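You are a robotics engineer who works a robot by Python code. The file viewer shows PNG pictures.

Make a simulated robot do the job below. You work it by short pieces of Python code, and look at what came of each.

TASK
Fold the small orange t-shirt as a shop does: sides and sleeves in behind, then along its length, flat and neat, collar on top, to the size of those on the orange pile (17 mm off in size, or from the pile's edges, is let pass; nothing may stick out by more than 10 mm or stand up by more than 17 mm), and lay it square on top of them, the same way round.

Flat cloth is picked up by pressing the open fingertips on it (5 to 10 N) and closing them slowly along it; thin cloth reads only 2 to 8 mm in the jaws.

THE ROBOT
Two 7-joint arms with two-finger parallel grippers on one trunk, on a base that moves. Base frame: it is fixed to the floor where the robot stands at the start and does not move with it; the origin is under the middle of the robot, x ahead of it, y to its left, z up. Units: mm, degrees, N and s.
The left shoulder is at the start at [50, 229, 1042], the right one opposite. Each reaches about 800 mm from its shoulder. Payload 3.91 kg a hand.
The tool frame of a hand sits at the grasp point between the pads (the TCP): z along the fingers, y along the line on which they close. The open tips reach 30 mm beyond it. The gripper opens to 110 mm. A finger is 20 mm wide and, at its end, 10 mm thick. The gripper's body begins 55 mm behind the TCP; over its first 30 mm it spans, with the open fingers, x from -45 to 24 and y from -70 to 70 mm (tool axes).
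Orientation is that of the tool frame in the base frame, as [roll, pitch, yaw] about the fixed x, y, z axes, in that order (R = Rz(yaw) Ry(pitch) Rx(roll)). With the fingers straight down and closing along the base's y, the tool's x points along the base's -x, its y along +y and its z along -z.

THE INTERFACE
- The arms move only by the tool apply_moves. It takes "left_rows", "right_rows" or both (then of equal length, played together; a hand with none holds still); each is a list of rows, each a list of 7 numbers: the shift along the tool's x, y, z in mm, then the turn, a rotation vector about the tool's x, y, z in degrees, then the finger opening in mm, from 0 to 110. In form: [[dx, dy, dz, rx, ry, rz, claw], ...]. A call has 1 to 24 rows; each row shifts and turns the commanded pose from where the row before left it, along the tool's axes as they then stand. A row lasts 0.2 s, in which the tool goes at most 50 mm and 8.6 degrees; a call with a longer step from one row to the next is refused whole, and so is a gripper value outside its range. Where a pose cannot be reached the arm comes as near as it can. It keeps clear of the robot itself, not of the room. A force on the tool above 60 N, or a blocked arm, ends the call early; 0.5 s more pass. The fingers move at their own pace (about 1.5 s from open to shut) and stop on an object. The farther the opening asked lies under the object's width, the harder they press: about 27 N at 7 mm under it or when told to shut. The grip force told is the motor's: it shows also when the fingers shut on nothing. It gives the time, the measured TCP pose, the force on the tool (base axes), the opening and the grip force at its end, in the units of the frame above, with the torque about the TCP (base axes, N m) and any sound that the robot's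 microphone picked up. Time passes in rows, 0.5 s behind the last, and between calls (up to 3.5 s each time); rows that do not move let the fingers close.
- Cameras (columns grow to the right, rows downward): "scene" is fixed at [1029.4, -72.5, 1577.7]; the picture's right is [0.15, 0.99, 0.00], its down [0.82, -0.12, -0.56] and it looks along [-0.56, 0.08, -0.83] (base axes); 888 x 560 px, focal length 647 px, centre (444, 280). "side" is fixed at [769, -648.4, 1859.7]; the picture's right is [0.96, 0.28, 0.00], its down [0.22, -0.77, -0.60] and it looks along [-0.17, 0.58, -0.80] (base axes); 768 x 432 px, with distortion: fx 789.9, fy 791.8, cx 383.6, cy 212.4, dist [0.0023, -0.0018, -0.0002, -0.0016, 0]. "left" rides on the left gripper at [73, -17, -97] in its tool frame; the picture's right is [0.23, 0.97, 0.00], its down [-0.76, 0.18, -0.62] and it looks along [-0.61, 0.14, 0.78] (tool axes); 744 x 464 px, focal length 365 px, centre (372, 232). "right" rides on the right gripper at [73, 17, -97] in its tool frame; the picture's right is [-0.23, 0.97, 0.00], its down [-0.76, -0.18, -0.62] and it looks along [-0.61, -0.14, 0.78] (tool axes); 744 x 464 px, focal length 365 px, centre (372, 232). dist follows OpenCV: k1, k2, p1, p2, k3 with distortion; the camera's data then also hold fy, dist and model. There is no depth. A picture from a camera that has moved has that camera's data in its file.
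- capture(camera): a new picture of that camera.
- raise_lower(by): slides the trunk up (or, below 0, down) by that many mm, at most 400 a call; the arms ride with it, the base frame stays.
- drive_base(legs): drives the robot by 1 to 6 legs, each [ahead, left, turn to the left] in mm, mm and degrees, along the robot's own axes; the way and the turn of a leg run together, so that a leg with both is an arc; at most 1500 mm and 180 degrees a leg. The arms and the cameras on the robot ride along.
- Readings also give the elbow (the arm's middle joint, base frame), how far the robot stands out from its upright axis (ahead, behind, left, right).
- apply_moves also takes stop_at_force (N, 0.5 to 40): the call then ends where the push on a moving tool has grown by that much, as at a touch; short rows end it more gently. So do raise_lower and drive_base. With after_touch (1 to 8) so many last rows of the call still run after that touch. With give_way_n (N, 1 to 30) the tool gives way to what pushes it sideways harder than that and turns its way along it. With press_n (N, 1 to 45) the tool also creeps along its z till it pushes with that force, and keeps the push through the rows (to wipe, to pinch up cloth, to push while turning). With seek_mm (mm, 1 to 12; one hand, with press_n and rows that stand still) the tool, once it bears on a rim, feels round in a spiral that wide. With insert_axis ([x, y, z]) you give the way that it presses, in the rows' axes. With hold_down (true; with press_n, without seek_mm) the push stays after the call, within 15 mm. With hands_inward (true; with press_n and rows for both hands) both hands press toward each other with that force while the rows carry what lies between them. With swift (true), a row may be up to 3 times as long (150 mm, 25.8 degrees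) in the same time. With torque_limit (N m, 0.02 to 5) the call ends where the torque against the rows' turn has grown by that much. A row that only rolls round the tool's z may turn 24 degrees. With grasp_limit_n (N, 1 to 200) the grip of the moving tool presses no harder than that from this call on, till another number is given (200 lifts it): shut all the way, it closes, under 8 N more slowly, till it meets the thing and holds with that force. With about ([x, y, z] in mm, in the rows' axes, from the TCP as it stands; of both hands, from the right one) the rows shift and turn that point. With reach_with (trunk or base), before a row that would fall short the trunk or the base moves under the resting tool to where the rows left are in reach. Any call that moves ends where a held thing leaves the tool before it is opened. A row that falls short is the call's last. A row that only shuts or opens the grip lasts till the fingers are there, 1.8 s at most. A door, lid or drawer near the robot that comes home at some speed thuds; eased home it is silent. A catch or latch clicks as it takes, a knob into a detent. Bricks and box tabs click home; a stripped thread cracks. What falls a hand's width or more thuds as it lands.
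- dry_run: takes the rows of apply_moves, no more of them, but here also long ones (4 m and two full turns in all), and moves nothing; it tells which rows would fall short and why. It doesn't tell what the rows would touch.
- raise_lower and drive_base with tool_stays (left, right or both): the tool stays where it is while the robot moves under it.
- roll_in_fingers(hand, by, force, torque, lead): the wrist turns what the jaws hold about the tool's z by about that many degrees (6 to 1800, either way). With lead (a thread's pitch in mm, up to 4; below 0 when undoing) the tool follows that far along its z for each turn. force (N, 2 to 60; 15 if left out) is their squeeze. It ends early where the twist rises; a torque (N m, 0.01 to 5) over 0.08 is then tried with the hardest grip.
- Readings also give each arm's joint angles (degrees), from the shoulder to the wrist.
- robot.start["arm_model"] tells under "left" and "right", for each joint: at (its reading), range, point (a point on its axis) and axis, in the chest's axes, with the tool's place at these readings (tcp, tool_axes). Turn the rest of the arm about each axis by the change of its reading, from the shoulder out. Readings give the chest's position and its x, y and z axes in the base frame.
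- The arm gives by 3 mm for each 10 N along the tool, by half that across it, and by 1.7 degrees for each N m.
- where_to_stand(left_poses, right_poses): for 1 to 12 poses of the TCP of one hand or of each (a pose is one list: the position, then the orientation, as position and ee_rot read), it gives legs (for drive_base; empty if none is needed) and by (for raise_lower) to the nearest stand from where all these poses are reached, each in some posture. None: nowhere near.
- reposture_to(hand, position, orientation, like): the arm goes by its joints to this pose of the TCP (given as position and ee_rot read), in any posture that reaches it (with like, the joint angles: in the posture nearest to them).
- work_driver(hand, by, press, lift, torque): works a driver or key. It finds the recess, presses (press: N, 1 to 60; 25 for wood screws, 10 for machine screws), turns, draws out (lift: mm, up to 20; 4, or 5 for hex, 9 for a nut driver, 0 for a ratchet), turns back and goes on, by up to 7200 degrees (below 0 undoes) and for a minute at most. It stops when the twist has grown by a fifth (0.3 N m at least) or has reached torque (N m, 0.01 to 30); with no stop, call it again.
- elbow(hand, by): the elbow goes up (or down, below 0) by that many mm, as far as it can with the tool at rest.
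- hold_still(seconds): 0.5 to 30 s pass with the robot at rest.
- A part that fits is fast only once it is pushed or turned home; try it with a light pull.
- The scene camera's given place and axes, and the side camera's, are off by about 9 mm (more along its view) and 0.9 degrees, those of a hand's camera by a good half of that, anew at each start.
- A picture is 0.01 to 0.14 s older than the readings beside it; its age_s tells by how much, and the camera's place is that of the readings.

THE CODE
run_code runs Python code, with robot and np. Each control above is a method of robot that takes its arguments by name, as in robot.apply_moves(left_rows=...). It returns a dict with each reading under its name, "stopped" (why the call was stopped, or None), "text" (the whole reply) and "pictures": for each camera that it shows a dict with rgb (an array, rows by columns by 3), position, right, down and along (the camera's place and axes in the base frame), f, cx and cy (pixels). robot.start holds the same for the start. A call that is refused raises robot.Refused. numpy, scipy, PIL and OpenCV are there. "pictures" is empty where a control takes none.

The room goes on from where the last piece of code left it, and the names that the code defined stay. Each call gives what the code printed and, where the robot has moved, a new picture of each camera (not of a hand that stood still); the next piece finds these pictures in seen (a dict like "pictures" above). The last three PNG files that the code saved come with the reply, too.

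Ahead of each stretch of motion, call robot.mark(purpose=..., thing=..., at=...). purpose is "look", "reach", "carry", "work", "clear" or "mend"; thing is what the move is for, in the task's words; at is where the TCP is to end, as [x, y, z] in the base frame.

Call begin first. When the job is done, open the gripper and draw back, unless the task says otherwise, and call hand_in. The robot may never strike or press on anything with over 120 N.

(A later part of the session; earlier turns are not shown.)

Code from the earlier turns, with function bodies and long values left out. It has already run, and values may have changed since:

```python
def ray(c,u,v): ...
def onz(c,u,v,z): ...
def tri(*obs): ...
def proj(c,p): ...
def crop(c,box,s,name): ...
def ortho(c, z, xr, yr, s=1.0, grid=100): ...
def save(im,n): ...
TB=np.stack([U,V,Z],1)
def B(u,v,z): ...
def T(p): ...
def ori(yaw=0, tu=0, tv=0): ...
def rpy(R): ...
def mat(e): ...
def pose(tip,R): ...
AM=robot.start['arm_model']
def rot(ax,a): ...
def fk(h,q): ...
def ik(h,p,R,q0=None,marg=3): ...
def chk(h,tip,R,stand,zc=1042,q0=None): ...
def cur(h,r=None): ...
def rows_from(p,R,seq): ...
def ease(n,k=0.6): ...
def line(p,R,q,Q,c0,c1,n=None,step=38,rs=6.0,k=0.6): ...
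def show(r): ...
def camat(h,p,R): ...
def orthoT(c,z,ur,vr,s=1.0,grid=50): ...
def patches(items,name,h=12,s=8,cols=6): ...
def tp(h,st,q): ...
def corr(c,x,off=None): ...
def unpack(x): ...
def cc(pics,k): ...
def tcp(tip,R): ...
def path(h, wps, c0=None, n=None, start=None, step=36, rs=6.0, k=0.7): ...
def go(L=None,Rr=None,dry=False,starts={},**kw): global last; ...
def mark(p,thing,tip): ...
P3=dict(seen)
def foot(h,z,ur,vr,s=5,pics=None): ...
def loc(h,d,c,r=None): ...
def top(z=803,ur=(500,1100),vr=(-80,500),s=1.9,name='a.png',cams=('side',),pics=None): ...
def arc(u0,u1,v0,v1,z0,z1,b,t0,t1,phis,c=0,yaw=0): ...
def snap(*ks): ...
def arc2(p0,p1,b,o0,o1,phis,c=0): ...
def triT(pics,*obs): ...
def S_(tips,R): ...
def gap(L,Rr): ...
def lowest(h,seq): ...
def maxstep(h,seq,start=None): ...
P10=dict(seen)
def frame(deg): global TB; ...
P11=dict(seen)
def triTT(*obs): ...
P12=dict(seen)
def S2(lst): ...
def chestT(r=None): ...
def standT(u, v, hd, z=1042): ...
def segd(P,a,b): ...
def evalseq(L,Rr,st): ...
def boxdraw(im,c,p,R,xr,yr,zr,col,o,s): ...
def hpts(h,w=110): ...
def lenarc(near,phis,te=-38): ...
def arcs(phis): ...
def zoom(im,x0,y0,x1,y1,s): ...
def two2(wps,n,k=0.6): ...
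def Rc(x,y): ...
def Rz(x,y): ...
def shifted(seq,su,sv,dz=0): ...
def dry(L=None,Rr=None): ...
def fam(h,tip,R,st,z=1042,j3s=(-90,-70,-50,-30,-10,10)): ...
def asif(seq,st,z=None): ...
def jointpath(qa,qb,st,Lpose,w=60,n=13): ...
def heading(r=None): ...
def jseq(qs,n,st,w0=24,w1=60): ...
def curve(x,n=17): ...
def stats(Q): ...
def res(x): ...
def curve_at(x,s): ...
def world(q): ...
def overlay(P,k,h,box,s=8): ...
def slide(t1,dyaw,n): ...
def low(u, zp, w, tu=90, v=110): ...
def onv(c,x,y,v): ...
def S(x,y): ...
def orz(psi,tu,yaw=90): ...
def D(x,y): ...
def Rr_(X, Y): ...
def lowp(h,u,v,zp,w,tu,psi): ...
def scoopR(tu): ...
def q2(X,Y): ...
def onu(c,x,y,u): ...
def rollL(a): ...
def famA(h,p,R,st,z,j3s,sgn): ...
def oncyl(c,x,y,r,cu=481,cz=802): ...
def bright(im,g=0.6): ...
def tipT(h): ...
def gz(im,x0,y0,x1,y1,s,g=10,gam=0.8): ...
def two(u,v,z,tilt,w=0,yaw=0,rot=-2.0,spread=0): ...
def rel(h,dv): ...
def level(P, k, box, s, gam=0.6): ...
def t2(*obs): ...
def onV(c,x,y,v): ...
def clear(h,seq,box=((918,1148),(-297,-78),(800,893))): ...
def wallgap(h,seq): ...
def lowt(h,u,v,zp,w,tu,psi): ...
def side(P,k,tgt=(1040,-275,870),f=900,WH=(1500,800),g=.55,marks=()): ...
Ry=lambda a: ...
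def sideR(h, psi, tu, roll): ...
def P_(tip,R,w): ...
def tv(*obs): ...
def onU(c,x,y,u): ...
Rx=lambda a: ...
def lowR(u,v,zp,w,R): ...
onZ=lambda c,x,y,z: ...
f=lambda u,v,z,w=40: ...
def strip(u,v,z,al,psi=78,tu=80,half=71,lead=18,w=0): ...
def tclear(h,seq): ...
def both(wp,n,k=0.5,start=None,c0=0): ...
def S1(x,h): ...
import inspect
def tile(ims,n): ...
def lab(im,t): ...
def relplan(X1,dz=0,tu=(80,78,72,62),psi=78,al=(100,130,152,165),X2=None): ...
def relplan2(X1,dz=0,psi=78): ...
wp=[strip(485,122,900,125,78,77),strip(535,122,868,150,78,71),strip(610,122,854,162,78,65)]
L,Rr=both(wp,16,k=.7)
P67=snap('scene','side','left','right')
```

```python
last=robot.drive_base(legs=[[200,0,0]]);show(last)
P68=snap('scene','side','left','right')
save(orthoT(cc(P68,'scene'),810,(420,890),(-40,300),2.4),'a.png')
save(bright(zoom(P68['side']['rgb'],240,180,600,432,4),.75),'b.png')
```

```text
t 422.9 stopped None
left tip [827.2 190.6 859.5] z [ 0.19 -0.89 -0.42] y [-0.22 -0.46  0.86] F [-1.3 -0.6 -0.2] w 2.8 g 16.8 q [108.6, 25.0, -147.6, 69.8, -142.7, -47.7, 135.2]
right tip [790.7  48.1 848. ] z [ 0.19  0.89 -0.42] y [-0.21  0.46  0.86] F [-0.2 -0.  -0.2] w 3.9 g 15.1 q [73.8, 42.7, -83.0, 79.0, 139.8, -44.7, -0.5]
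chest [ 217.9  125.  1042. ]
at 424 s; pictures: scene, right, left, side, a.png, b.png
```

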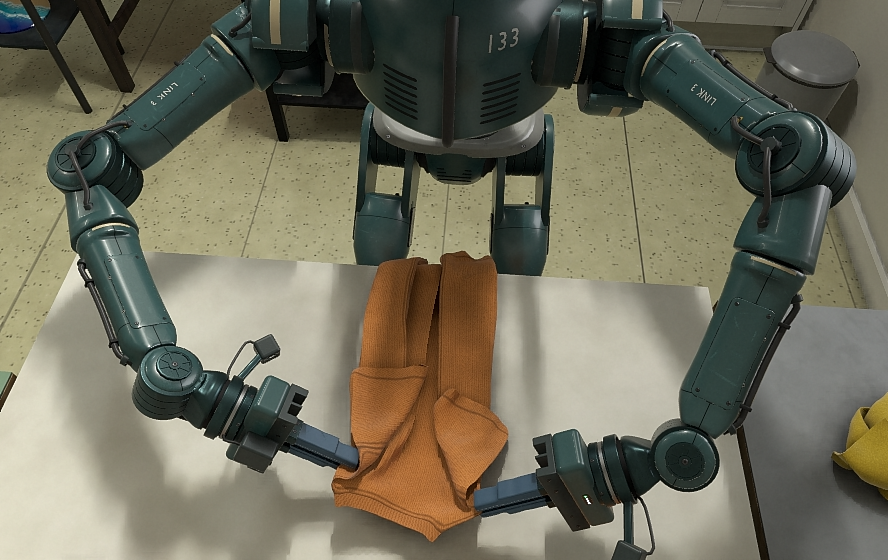

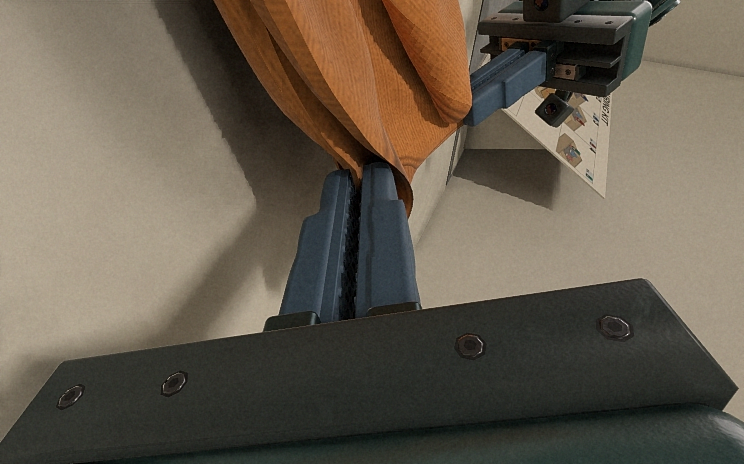

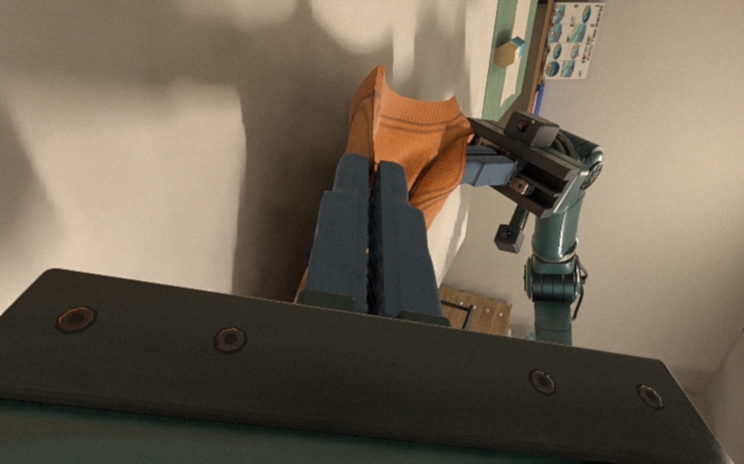

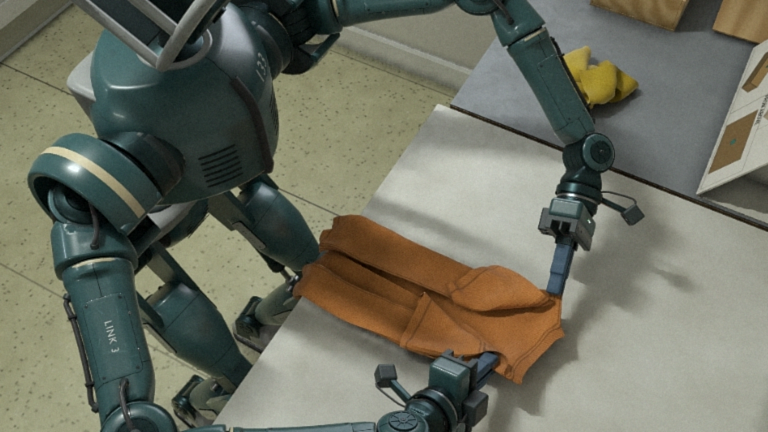

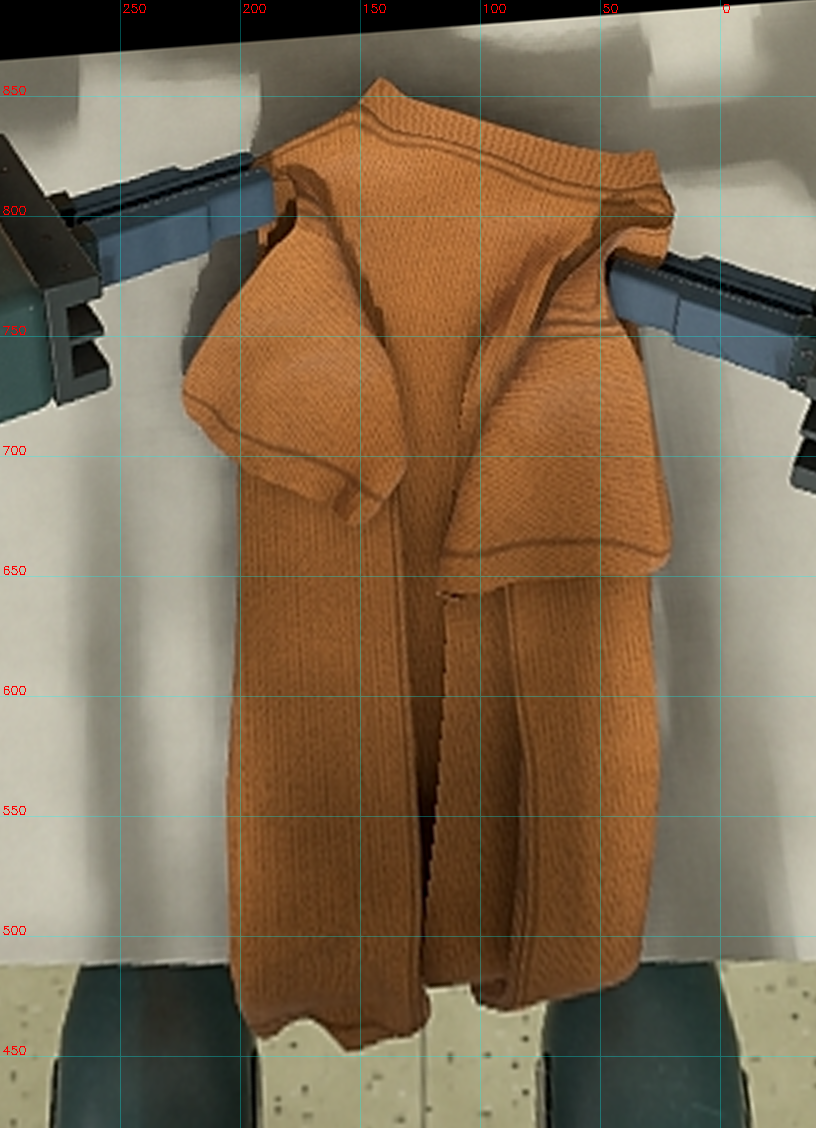

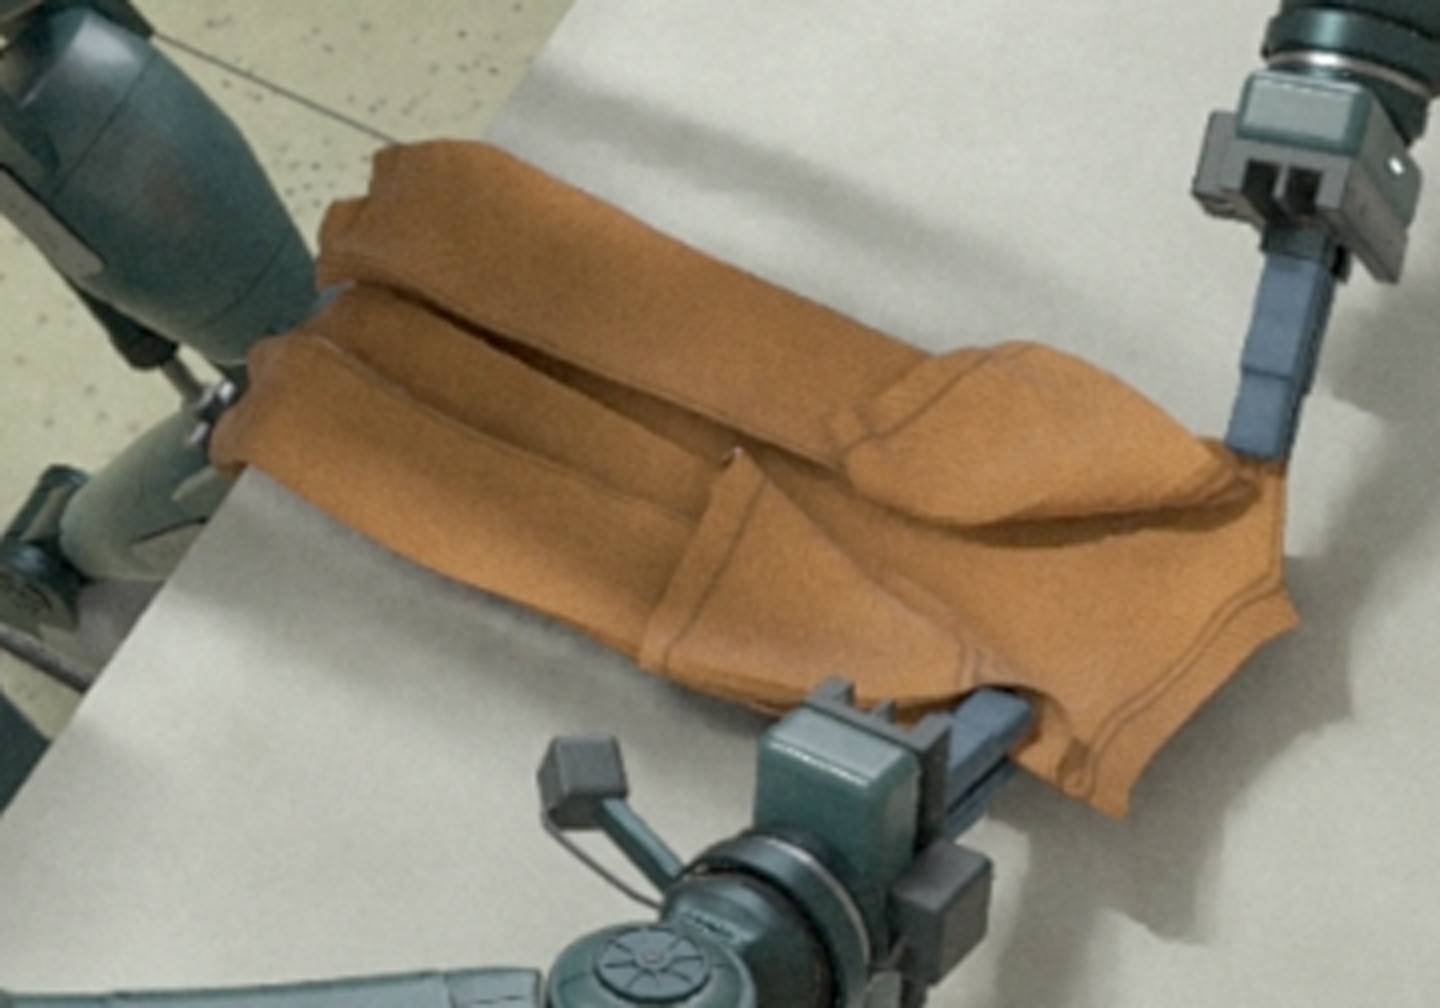

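```python
wp=[strip(826,119,838,166,76,61,71,16),strip(838,119,817,172,74,56,71,14)]
L,Rr=both(wp,8,k=.8)
print(tclear('left',L),tclear('right',Rr))
# release of the right hand: lower pad stays, the hand draws out sideways
tipR,RR,_=wp[-1]['right'];up=(TB.T@RR[:,1]);up=up*np.sign(up[2]);zz=TB.T@RR[:,2]
print(up,zz,tipR)
rel_=[P_(tipR+up*5,RR,14),P_(tipR+up*10,RR,24),P_(tipR+up*10+[-2,-12,1],RR,24),P_(tipR+up*10+[-6,-32,6],RR,24),P_(tipR+up*10+[-14,-52,22],RR,26)]
print(tclear('right',rel_))
print(dry(L+[L[-1]]*5,Rr+rel_))
```

```text
[29. 26. 23. 19. 15. 11.  9.  8.] [17. 16. 14. 11.  9.  6.  5.  4.]
[0.02 0.57 0.82] [ 0.23  0.8  -0.56] [824.14  48.   815.05]
[ 4.  4.  5. 10. 25.]
every row is in reach
at 424 s; pictures: scene, side
```

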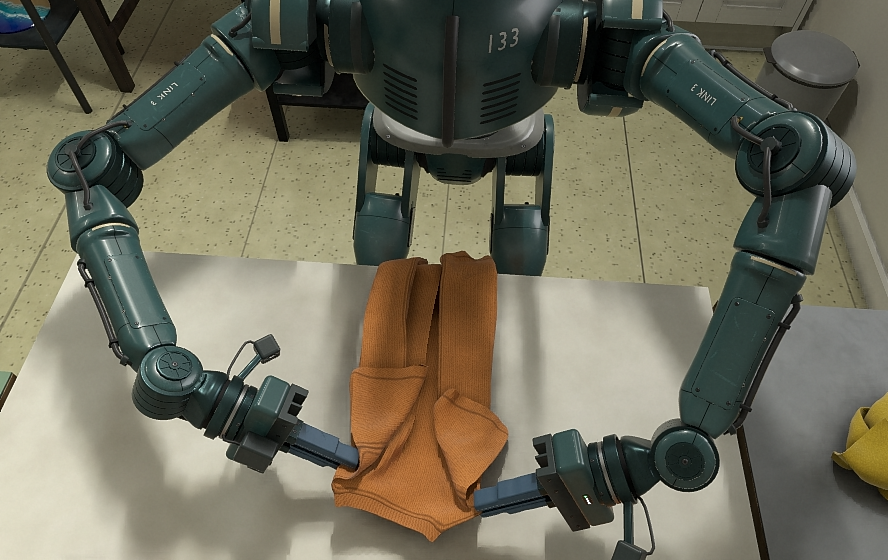

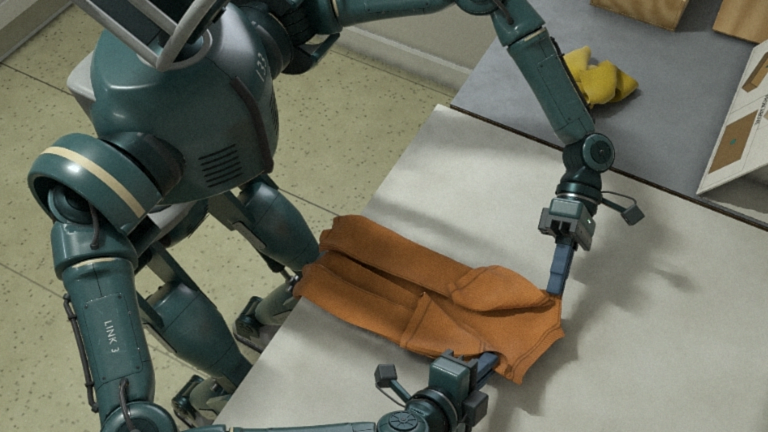

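```python
wp=[strip(826,119,839,166,76,61,71,16),strip(838,119,819,172,74,56,71,14)]
L,Rr=both(wp,8,k=.8)
tipR,RR,_=wp[-1]['right']
rel_=[P_(tipR+up*5,RR,14),P_(tipR+up*10,RR,24),P_(tipR+up*10+[-2,-12,1],RR,24),P_(tipR+up*10+[-6,-32,6],RR,24)]
R2=orz(70,56)
rest=path('right',[(tipR+[-25,-60,35],RR,28),(np.array([740,-45,865]),sideR('right',70,56,180),34)],c0=24,start=rel_[-1][:2],n=7,k=.5)
seq=Rr+rel_+rest
print(tclear('right',seq))
go(L+[L[-1]]*(len(seq)-len(L)),seq)
P69=snap('scene','side','left','right')
save(orthoT(cc(P69,'scene'),815,(420,890),(-40,300),2.4),'a.png')
save(bright(zoom(P69['side']['rgb'],240,180,600,432,4),.75),'b.png')
save(np.vstack([np.hstack([P['scene']['rgb'][250:560,200:750] for P in(P3,P10)]),np.hstack([P['scene']['rgb'][250:560,200:750] for P in(P11,P12)])]),'c.png')
```

```text
[18. 16. 15. 12. 10.  8.  7.  6.  6.  6.  7. 12. 18. 25. 32. 37. 40. 42. 43.]
t 428.4 stopped None
left tip [850.9 189.9 820.6] z [ 0.23 -0.8  -0.56] y [ 0.02 -0.57  0.82] F [-1.3 -0.2  0.2] w 2.8 g 15.7 q [105.8, 20.5, -147.7, 64.4, -150.3, -41.9, 154.7]
right tip [739.4 -44.7 865. ] z [ 0.28  0.78 -0.56] y [0.19 0.52 0.83] F [-0.3 -0.2  0.3] w 32.7 g 0.1 q [84.8, 62.4, -93.0, 98.2, 131.8, -41.6, 31.6]
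chest [ 218.4  125.  1041.6]
  > left joints allow a turn about the tool's z of: [330.0, -10.0]
  > right joints allow a turn about the tool's z of: [160.0, -210.0]
at 428 s; pictures: scene, right, left, side, a.png, b.png, c.png
```

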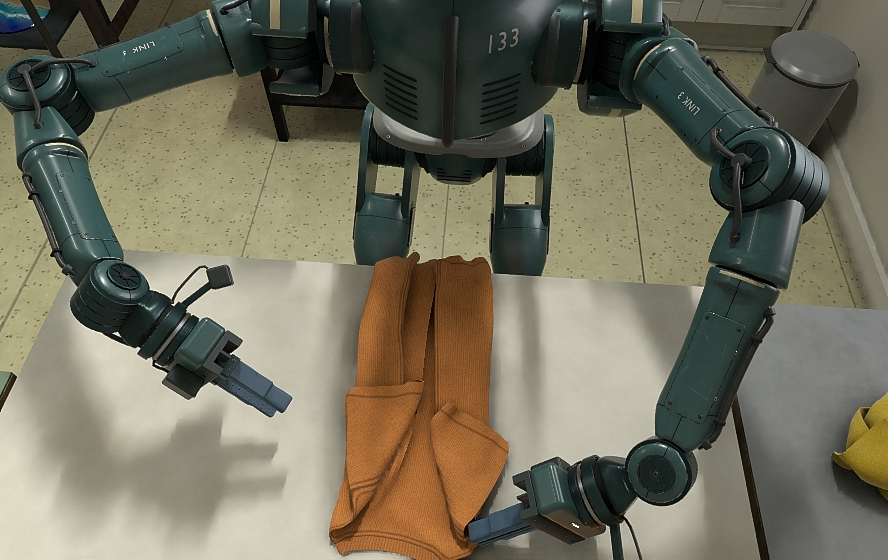

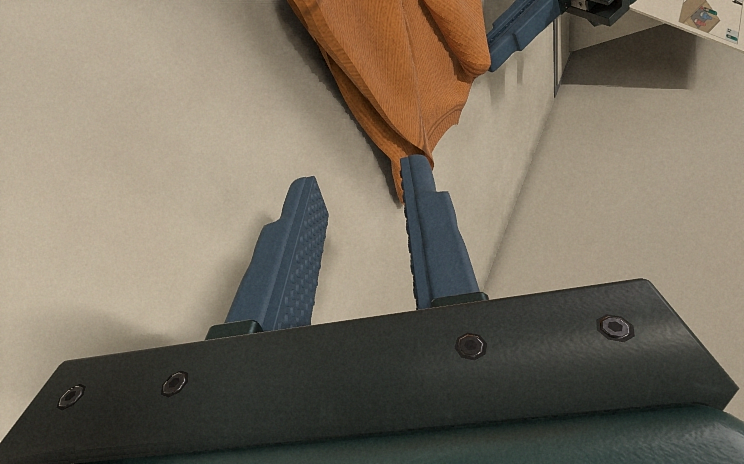

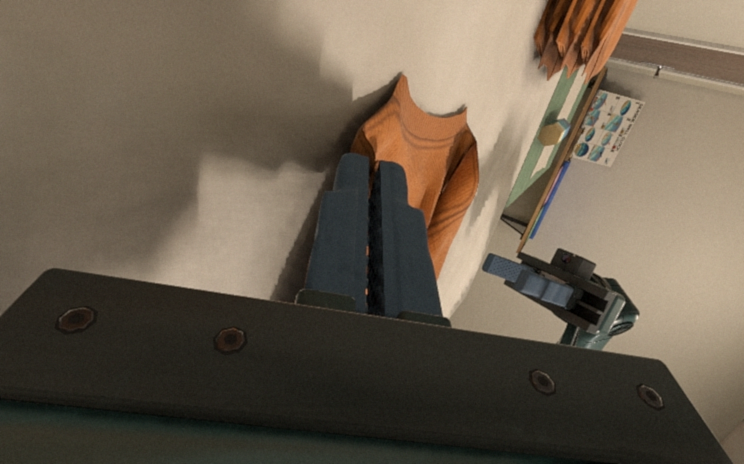

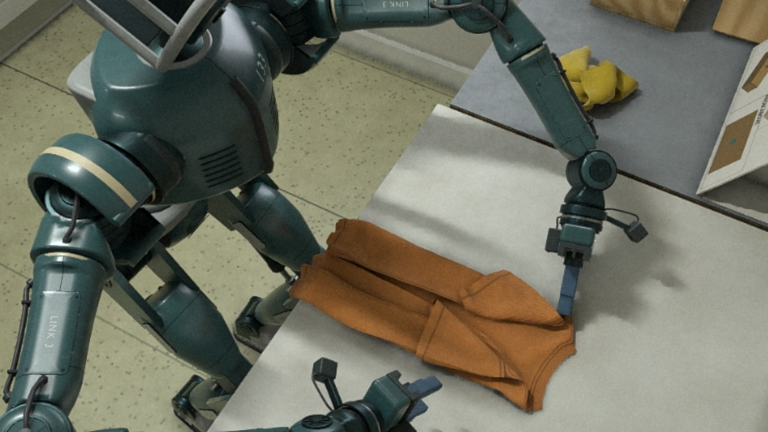

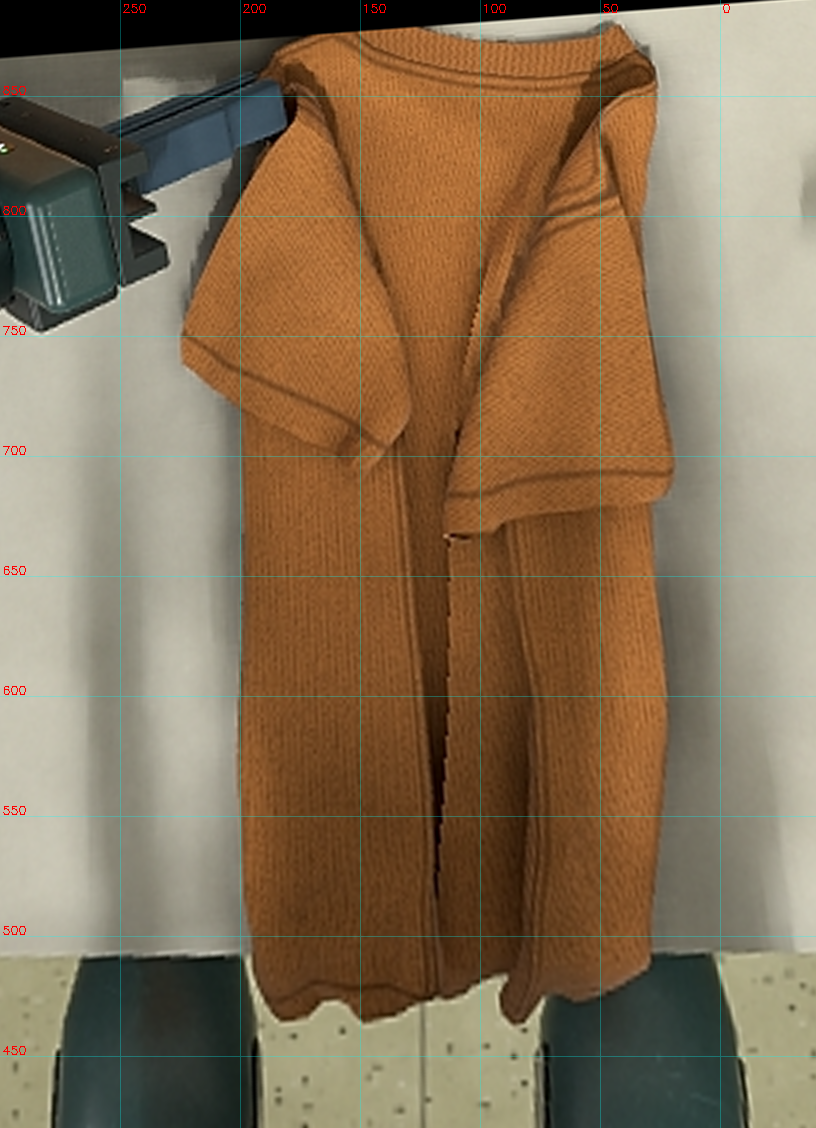

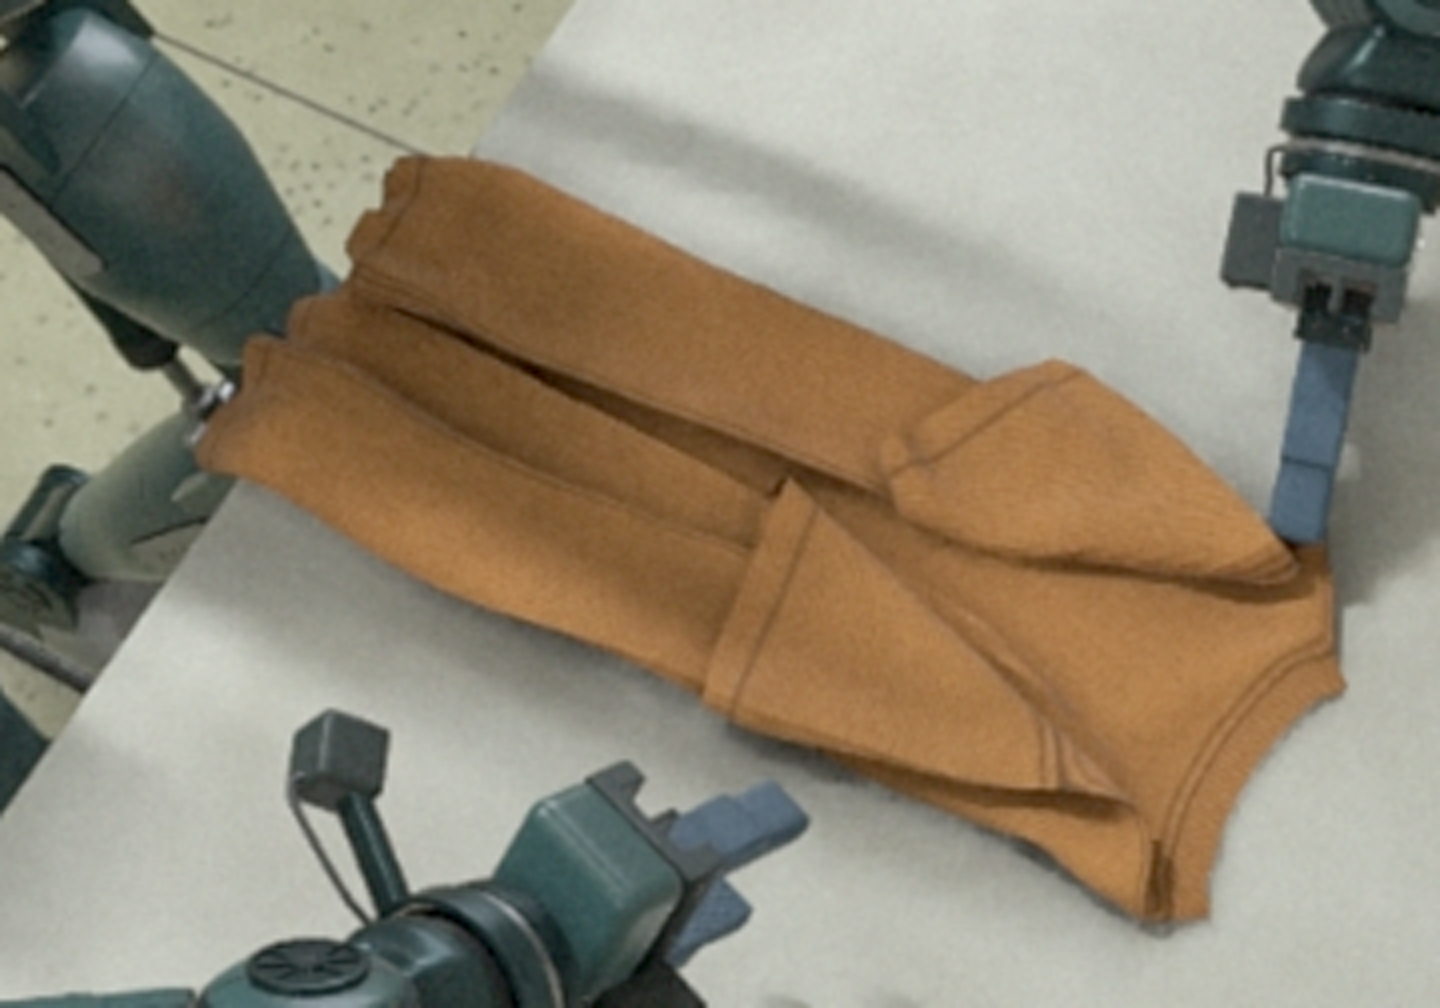

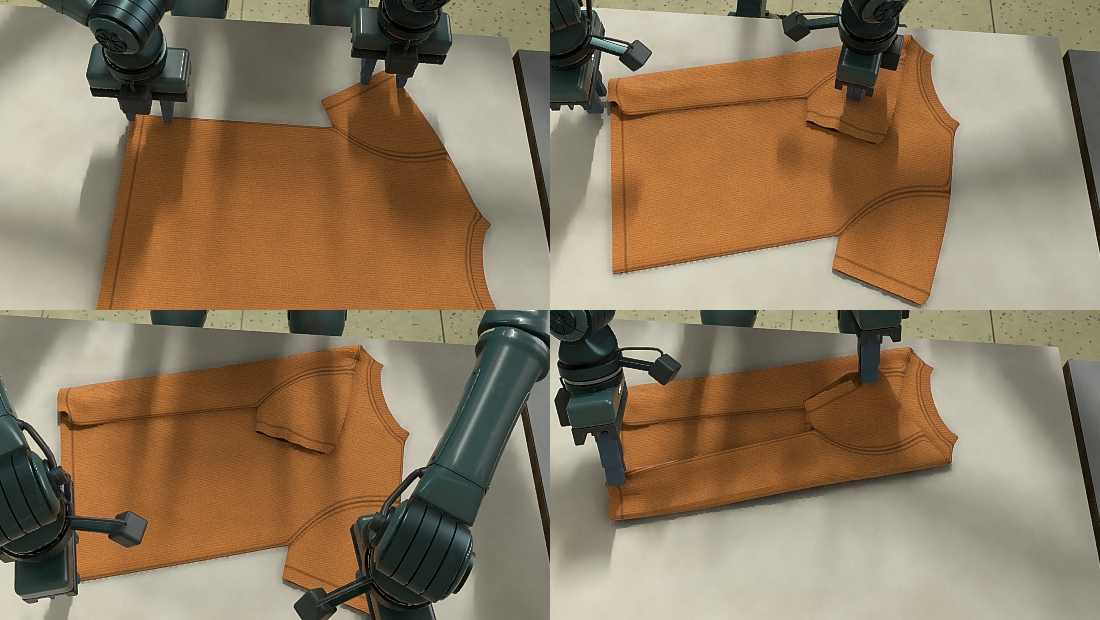

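```python
save(gz(P69['scene']['rgb'],320,340,530,560,5),'a.png')
save(gz(P69['side']['rgb'],390,250,590,420,6),'b.png')
save(np.hstack([gz(P69['scene']['rgb'],350,240,510,320,5),gz(P69['side']['rgb'],275,210,395,310,4)]),'c.png')
```

```text
at 428 s; pictures: a.png, b.png, c.png
```

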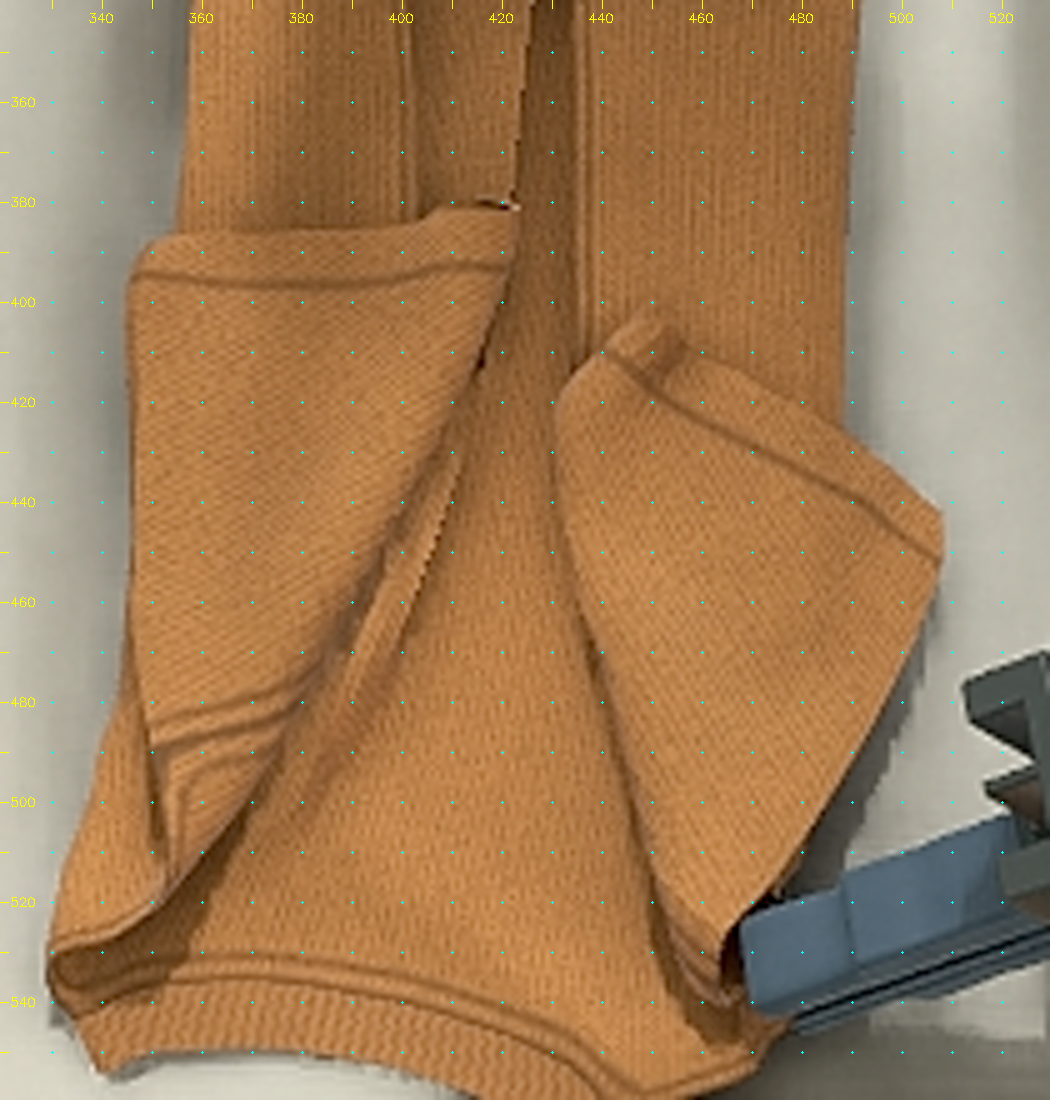

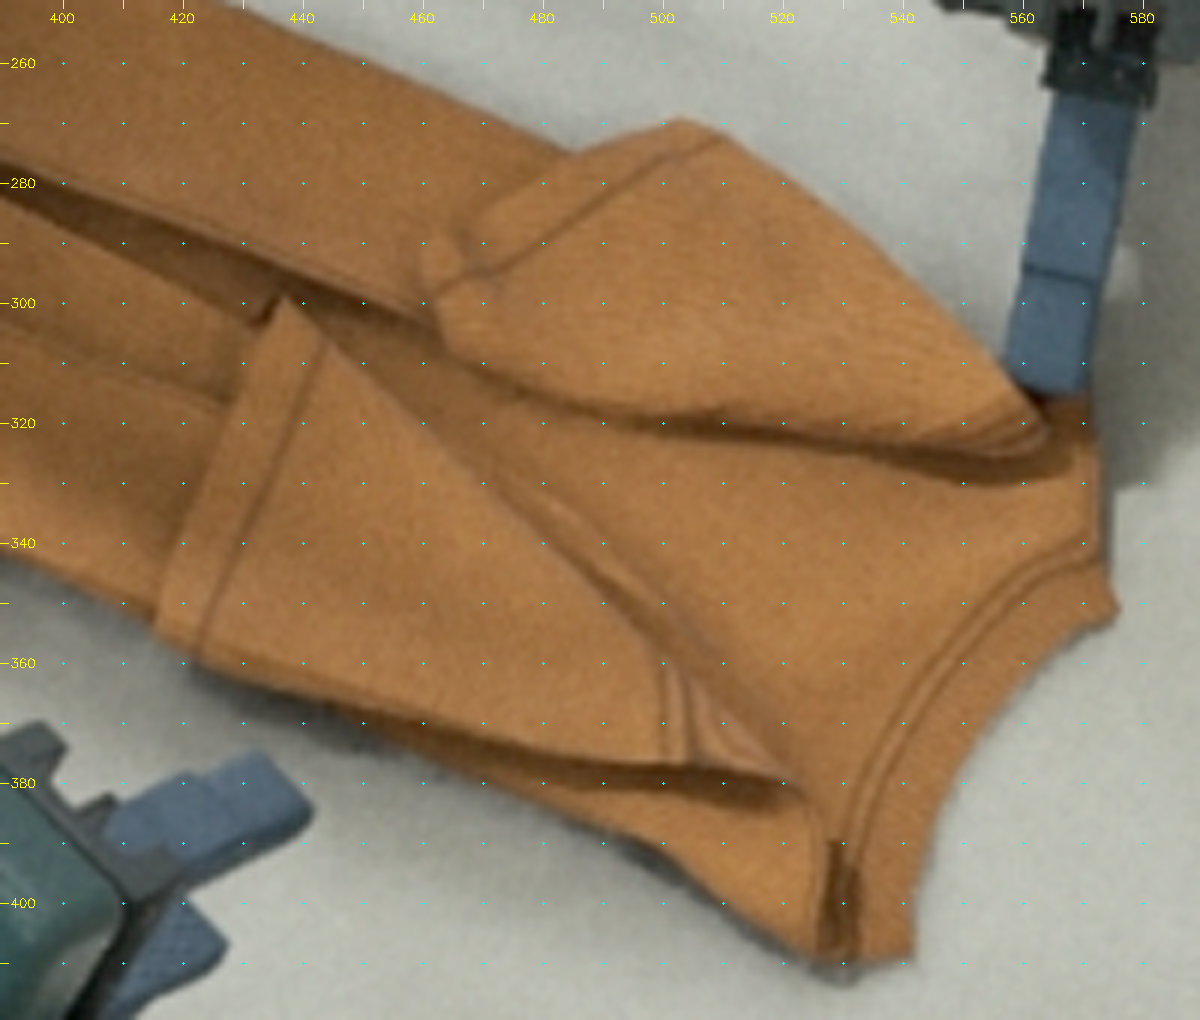

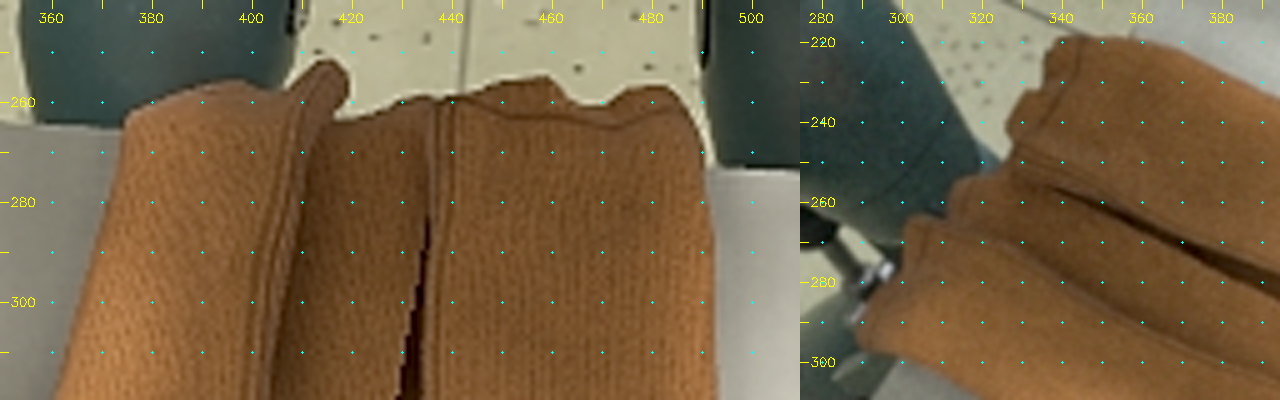

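```python
for n,a,b in [('Rcuff top stitch',(346,394),(422,359)),('Rcuff top corner',(349,388),(415.5,354)),('Rcuff under',(422,381),(438,299)),('Rshoulder pt',(350,488),(502,377)),('Lcuff top',(508,443),(503,269.5)),('Lcuff stitch',(507,451),(510,272)),('Lcuff under',(449,402),(461,289)),('Rcollar tip',(341,554),(541.5,408)),('Rhem corner',(416,252),(302,264)),('Lhem seam',(438,260),(328,246))]:
    print(n,triT(P69,('scene',*a),('side',*b)))
print(onZ(cc(P69,'side'),576,351,804))
```

```text
Rcuff top stitch (array([695.4,  20. , 818.1]), [1.8, 1.8])
Rcuff top corner (array([684.5,  22.5, 816.2]), [0.2, 0.2])
Rcuff under (array([674.3, 114. , 829.4]), [0.7, 0.7])
Rshoulder pt (array([811. ,  44.8, 827.4]), [0.3, 0.3])
Lcuff top (array([736.3, 225.3, 805.3]), [0.1, 0.1])
Lcuff stitch (array([748.2, 223.7, 809.6]), [0.1, 0.1])
Lcuff under (array([696.6, 149.8, 823.7]), [0.1, 0.1])
Rcollar tip (array([876.9,  41.8, 800.3]), [0.0, 0.0])
Rhem corner (array([448.3,  84.5, 794.5]), [0.8, 0.8])
Lhem seam (array([477.6, 119.9, 819.8]), [1.6, 1.6])
[888.2 147.7 804. ]
at 428 s; pictures: none, as the robot has not moved
```

```python
def upv(R):
    y=TB.T@R[:,1];return y*np.sign(y[2])
def lowS(u,v,zp,w,R): return (np.array([u,v,zp],float)+upv(R)*w/2,R,w)
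pL,RL=cur('left');tL=tipT('left');uL=upv(RL)
relL=[P_(tL+uL*5,RL,14),P_(tL+uL*10,RL,24),P_(tL+uL*10+[-2,14,2],RL,24),P_(tL+uL*10+[-6,34,10],RL,24)]
RLg=sideR('left',72,56,0);RRg=sideR('right',72,56,180)
print((TB.T@RLg).round(2),(TB.T@RRg).round(2))
restL=path('left',[(np.array([822,255,868]),sideR('left',73,56,120),28),(np.array([785,268,866]),sideR('left',72,56,60),30),lowS(757,258,818,32,RLg)],c0=24,start=relL[-1][:2],n=14,k=.5)
L=relL+restL
Rr=path('right',[lowS(706,-14,816,32,RRg)],n=8,k=.9);Rr=[(*cur('right'),32)]*(len(L)-8)+Rr
print(tclear('left',L),tclear('right',Rr))
mark('reach','sleeves of the small orange t-shirt',(757,250,830))
a=dict(left_rows=rows_from(*cur('left'),L),right_rows=rows_from(*cur('right'),Rr))
print(np.abs(np.array(a['left_rows'])[:,3:6]).max(),robot.dry_run(**a)['text'])
```

```text
[[-0.95 -0.17  0.26]
 [-0.31  0.53 -0.79]
 [-0.   -0.83 -0.56]] [[-0.95  0.17  0.26]
 [ 0.31  0.53  0.79]
 [ 0.    0.83 -0.56]]
[10. 10. 12. 20. 25. 32. 40. 47. 52. 56. 57. 52. 47. 39. 30. 22. 15. 10.] [43. 43. 43. 43. 43. 43. 43. 43. 43. 43. 41. 38. 32. 25. 19. 13.  9.  8.]
15.592330805068599 left hand would fall short: row 12, 13, 14, 15, 16 (row 12: joint 3, 5 at its end (1 is at the shoulder); short by 12.0 mm and 16.0 degrees; another posture of the arm reaches the last pose; with reach_with the robot looks for a place from which the rows are in reach)
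at 428 s; pictures: scene, side
```

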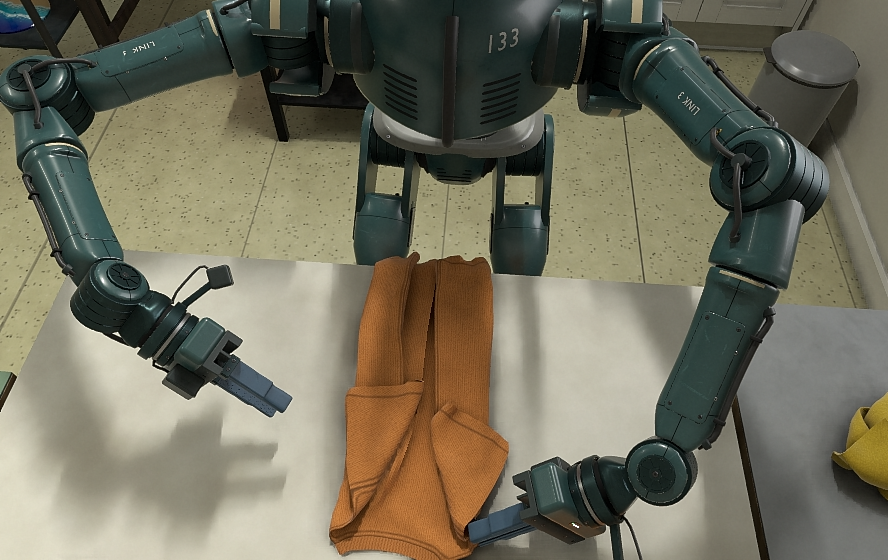

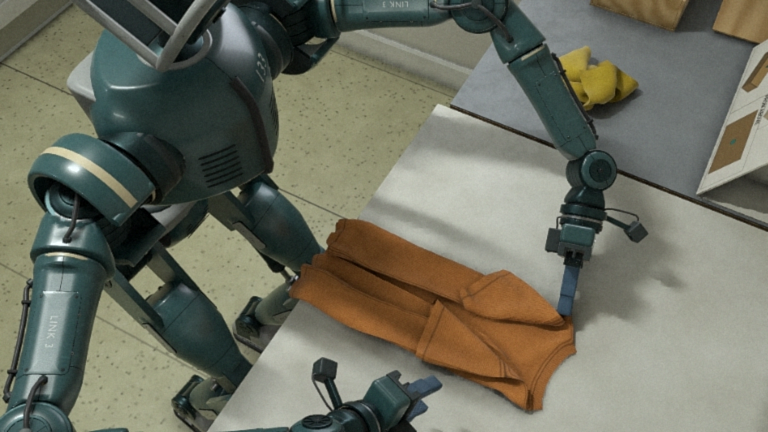

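```python
def ikT(h,tip,R,st=None,q0=None,z=None,marg=3):
    if st is None: c=np.array(last['chest position']);A=np.array(last['chest axes']).T
    else: c,A=standT(*st,z=z or last['chest position'][2])
    p=tcp(np.array(tip,float),R)
    return ik(h,A.T@(p-c),A.T@R,q0,marg)
for h in('left','right'):
    q,e=ikT(h,tipT(h),cur(h)[1],q0=last[h+'_joint angles']);print(h,q.round(),round(e,2),last[h+'_joint angles'],AM[h]['at'])
qs={'left':[[70,50,-80,90,-140,-40,0],[70,50,-80,90,30,45,0],[70,50,-80,90,30,45,140],[70,50,-80,90,30,45,-140]],'right':[[70,50,-80,90,140,-40,0],[70,50,-80,90,-30,45,0],[70,50,-80,90,-30,45,140],[70,50,-80,90,-30,45,-140]]}
def fams(h,tip,R,st=None,z=None):
    out=[]
    for q0 in qs[h]:
        q,e=ikT(h,tip,R,st,q0,z)
        if e<1: out.append(tuple(int(x) for x in q.round()))
    return out
for nm,h,tip,R in [('A far cam','left',(765,215,815),sideR('left',72,56,180)),('A near cam','left',(765,215,815),RLg),('B far','left',(790,370,815),sideR('left',72,40,180)),('B near','left',(790,370,815),sideR('left',72,40,0)),
   ('C cam near','left',(480,122,815),ori(0,15,0)),('C cam far','left',(480,122,815),ori(180,15,0)),('C cam left','left',(480,122,815),ori(-90,15,0)),
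   ('R A','right',(712,25,815),RRg),('R B','right',(790,-150,815),sideR('right',72,40,180)),('R C near','right',(480,85,815),ori(0,15,0)),('R C far','right',(480,85,815),ori(180,15,0))]:
    print(nm,(TB.T@R[:,0]).round(1),fams(h,tip,R))
```

```text
left [ 105.   22. -144.   64. -156.  -41.  157.] 0.0 [105.8, 20.5, -147.7, 64.4, -150.3, -41.9, 154.7] [124.39, 41.24, -99.52, 103.22, -61.78, 97.48, -118.08]
right [ 85.  62. -93.  98. 132. -42.  32.] 0.0 [84.8, 62.4, -93.0, 98.2, 131.8, -41.6, 31.6] [132.4, 36.69, -94.92, 110.6, -50.96, 97.17, -104.46]
A far cam [1.  0.3 0. ] [(68, 50, -78, 93, -65, 40, 41), (101, 45, -126, 93, -14, 25, 7), (78, 51, -91, 93, -55, 35, 35), (72, 50, -83, 93, 118, -38, -141)]
A near cam [-1.  -0.3 -0. ] [(111, 38, -143, 93, -161, -25, -18), (67, 50, -76, 93, 114, -41, 41), (109, 40, -139, 93, 11, 25, 168), (92, 49, -111, 93, -35, 28, -157)]
B far [1.  0.3 0. ] [(79, 56, -83, 77, -62, 62, 30), (103, 53, -123, 77, -36, 51, 18), (86, 56, -95, 77, -55, 59, 27), (91, 56, -102, 77, 129, -57, -154)]
B near [-1.  -0.3 -0. ] [(74, 56, -76, 77, 114, -65, 31), (97, 55, -112, 77, -44, 54, -158)]
C cam near [-1.   0.  -0.3] [(124, 1, -113, 134, -91, 61, -50), (106, 7, -103, 134, 82, -80, 128), (124, 1, -113, 134, 89, -60, 130), (111, 5, -106, 134, -96, 75, -51)]
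C cam far [ 1.  -0.   0.3] [(100, 8, -99, 134, -101, 87, 127), (109, 6, -105, 134, -97, 77, 129), (103, 7, -101, 134, 81, -84, -52)]
C cam left [-0.  1. -0.] [(74, 8, -83, 134, 68, -112, 30), (115, 4, -108, 134, 86, -70, 40), (107, 6, -103, 134, 82, -80, 38)]
R A [-1.   0.3  0. ] [(82, 56, -99, 104, 124, -29, 38), (63, 55, -74, 104, -72, 39, -133), (111, 46, -139, 104, 6, 19, 169), (76, 56, -92, 104, -61, 32, -139)]
R B [-1.   0.3  0. ] [(84, 55, -92, 72, 126, -63, 23), (75, 54, -76, 72, -64, 68, -154), (83, 55, -89, 72, -56, 64, -156)]
R C near [-1.   0.  -0.3] [(95, 16, -97, 140, 76, -91, 123), (108, 14, -106, 140, 80, -78, 126), (98, 16, -99, 140, -103, 88, -56)]
R C far [ 1.  -0.   0.3] [(95, 16, -97, 140, -104, 91, 123), (106, 14, -104, 140, -100, 81, 126), (98, 16, -99, 140, 77, -88, -56)]
at 428 s; pictures: none, as the robot has not moved
```

```python
def jpath(h,q0,q1,n=12,w=30):
    c=np.array(last['chest position']);A=np.array(last['chest axes']).T;out=[]
    for t in np.linspace(0,1,n):
        p,R,_=fk(h,(1-t)*np.array(q0)+t*np.array(q1));out.append((c+A@p,A@R,w))
    return out
RLg=sideR('left',72,56,180)
L=relL+path('left',[(np.array([835,262,890]),RL,30)],c0=24,start=relL[-1][:2],n=4,k=.5)
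print(dry(L))
q0,e=ikT('left',(835,262,890),RL,q0=last['left_joint angles'],marg=0);print(q0.round(),e)
q1,e=ikT('left',(762,268,880),RLg,q0=[80,50,-90,93,-55,36,35]);print(q1.round(),e)
s=jpath('left',q0,q1);print([T(p+30*R[:,2]).round().tolist() for p,R,w in s]);print(tclear('left',s))
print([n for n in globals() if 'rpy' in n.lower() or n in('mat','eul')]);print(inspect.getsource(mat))
```

```text
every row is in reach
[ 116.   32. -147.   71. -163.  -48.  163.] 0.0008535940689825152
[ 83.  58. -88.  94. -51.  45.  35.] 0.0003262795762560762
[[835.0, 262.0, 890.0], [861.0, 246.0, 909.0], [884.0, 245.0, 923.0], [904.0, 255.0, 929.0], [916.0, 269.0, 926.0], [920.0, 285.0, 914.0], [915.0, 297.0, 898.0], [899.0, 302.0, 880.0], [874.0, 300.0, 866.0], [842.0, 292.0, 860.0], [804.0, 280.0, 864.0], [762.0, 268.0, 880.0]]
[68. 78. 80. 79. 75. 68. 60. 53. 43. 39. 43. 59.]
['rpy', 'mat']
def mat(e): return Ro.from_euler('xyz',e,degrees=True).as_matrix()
at 428 s; pictures: scene, side
```

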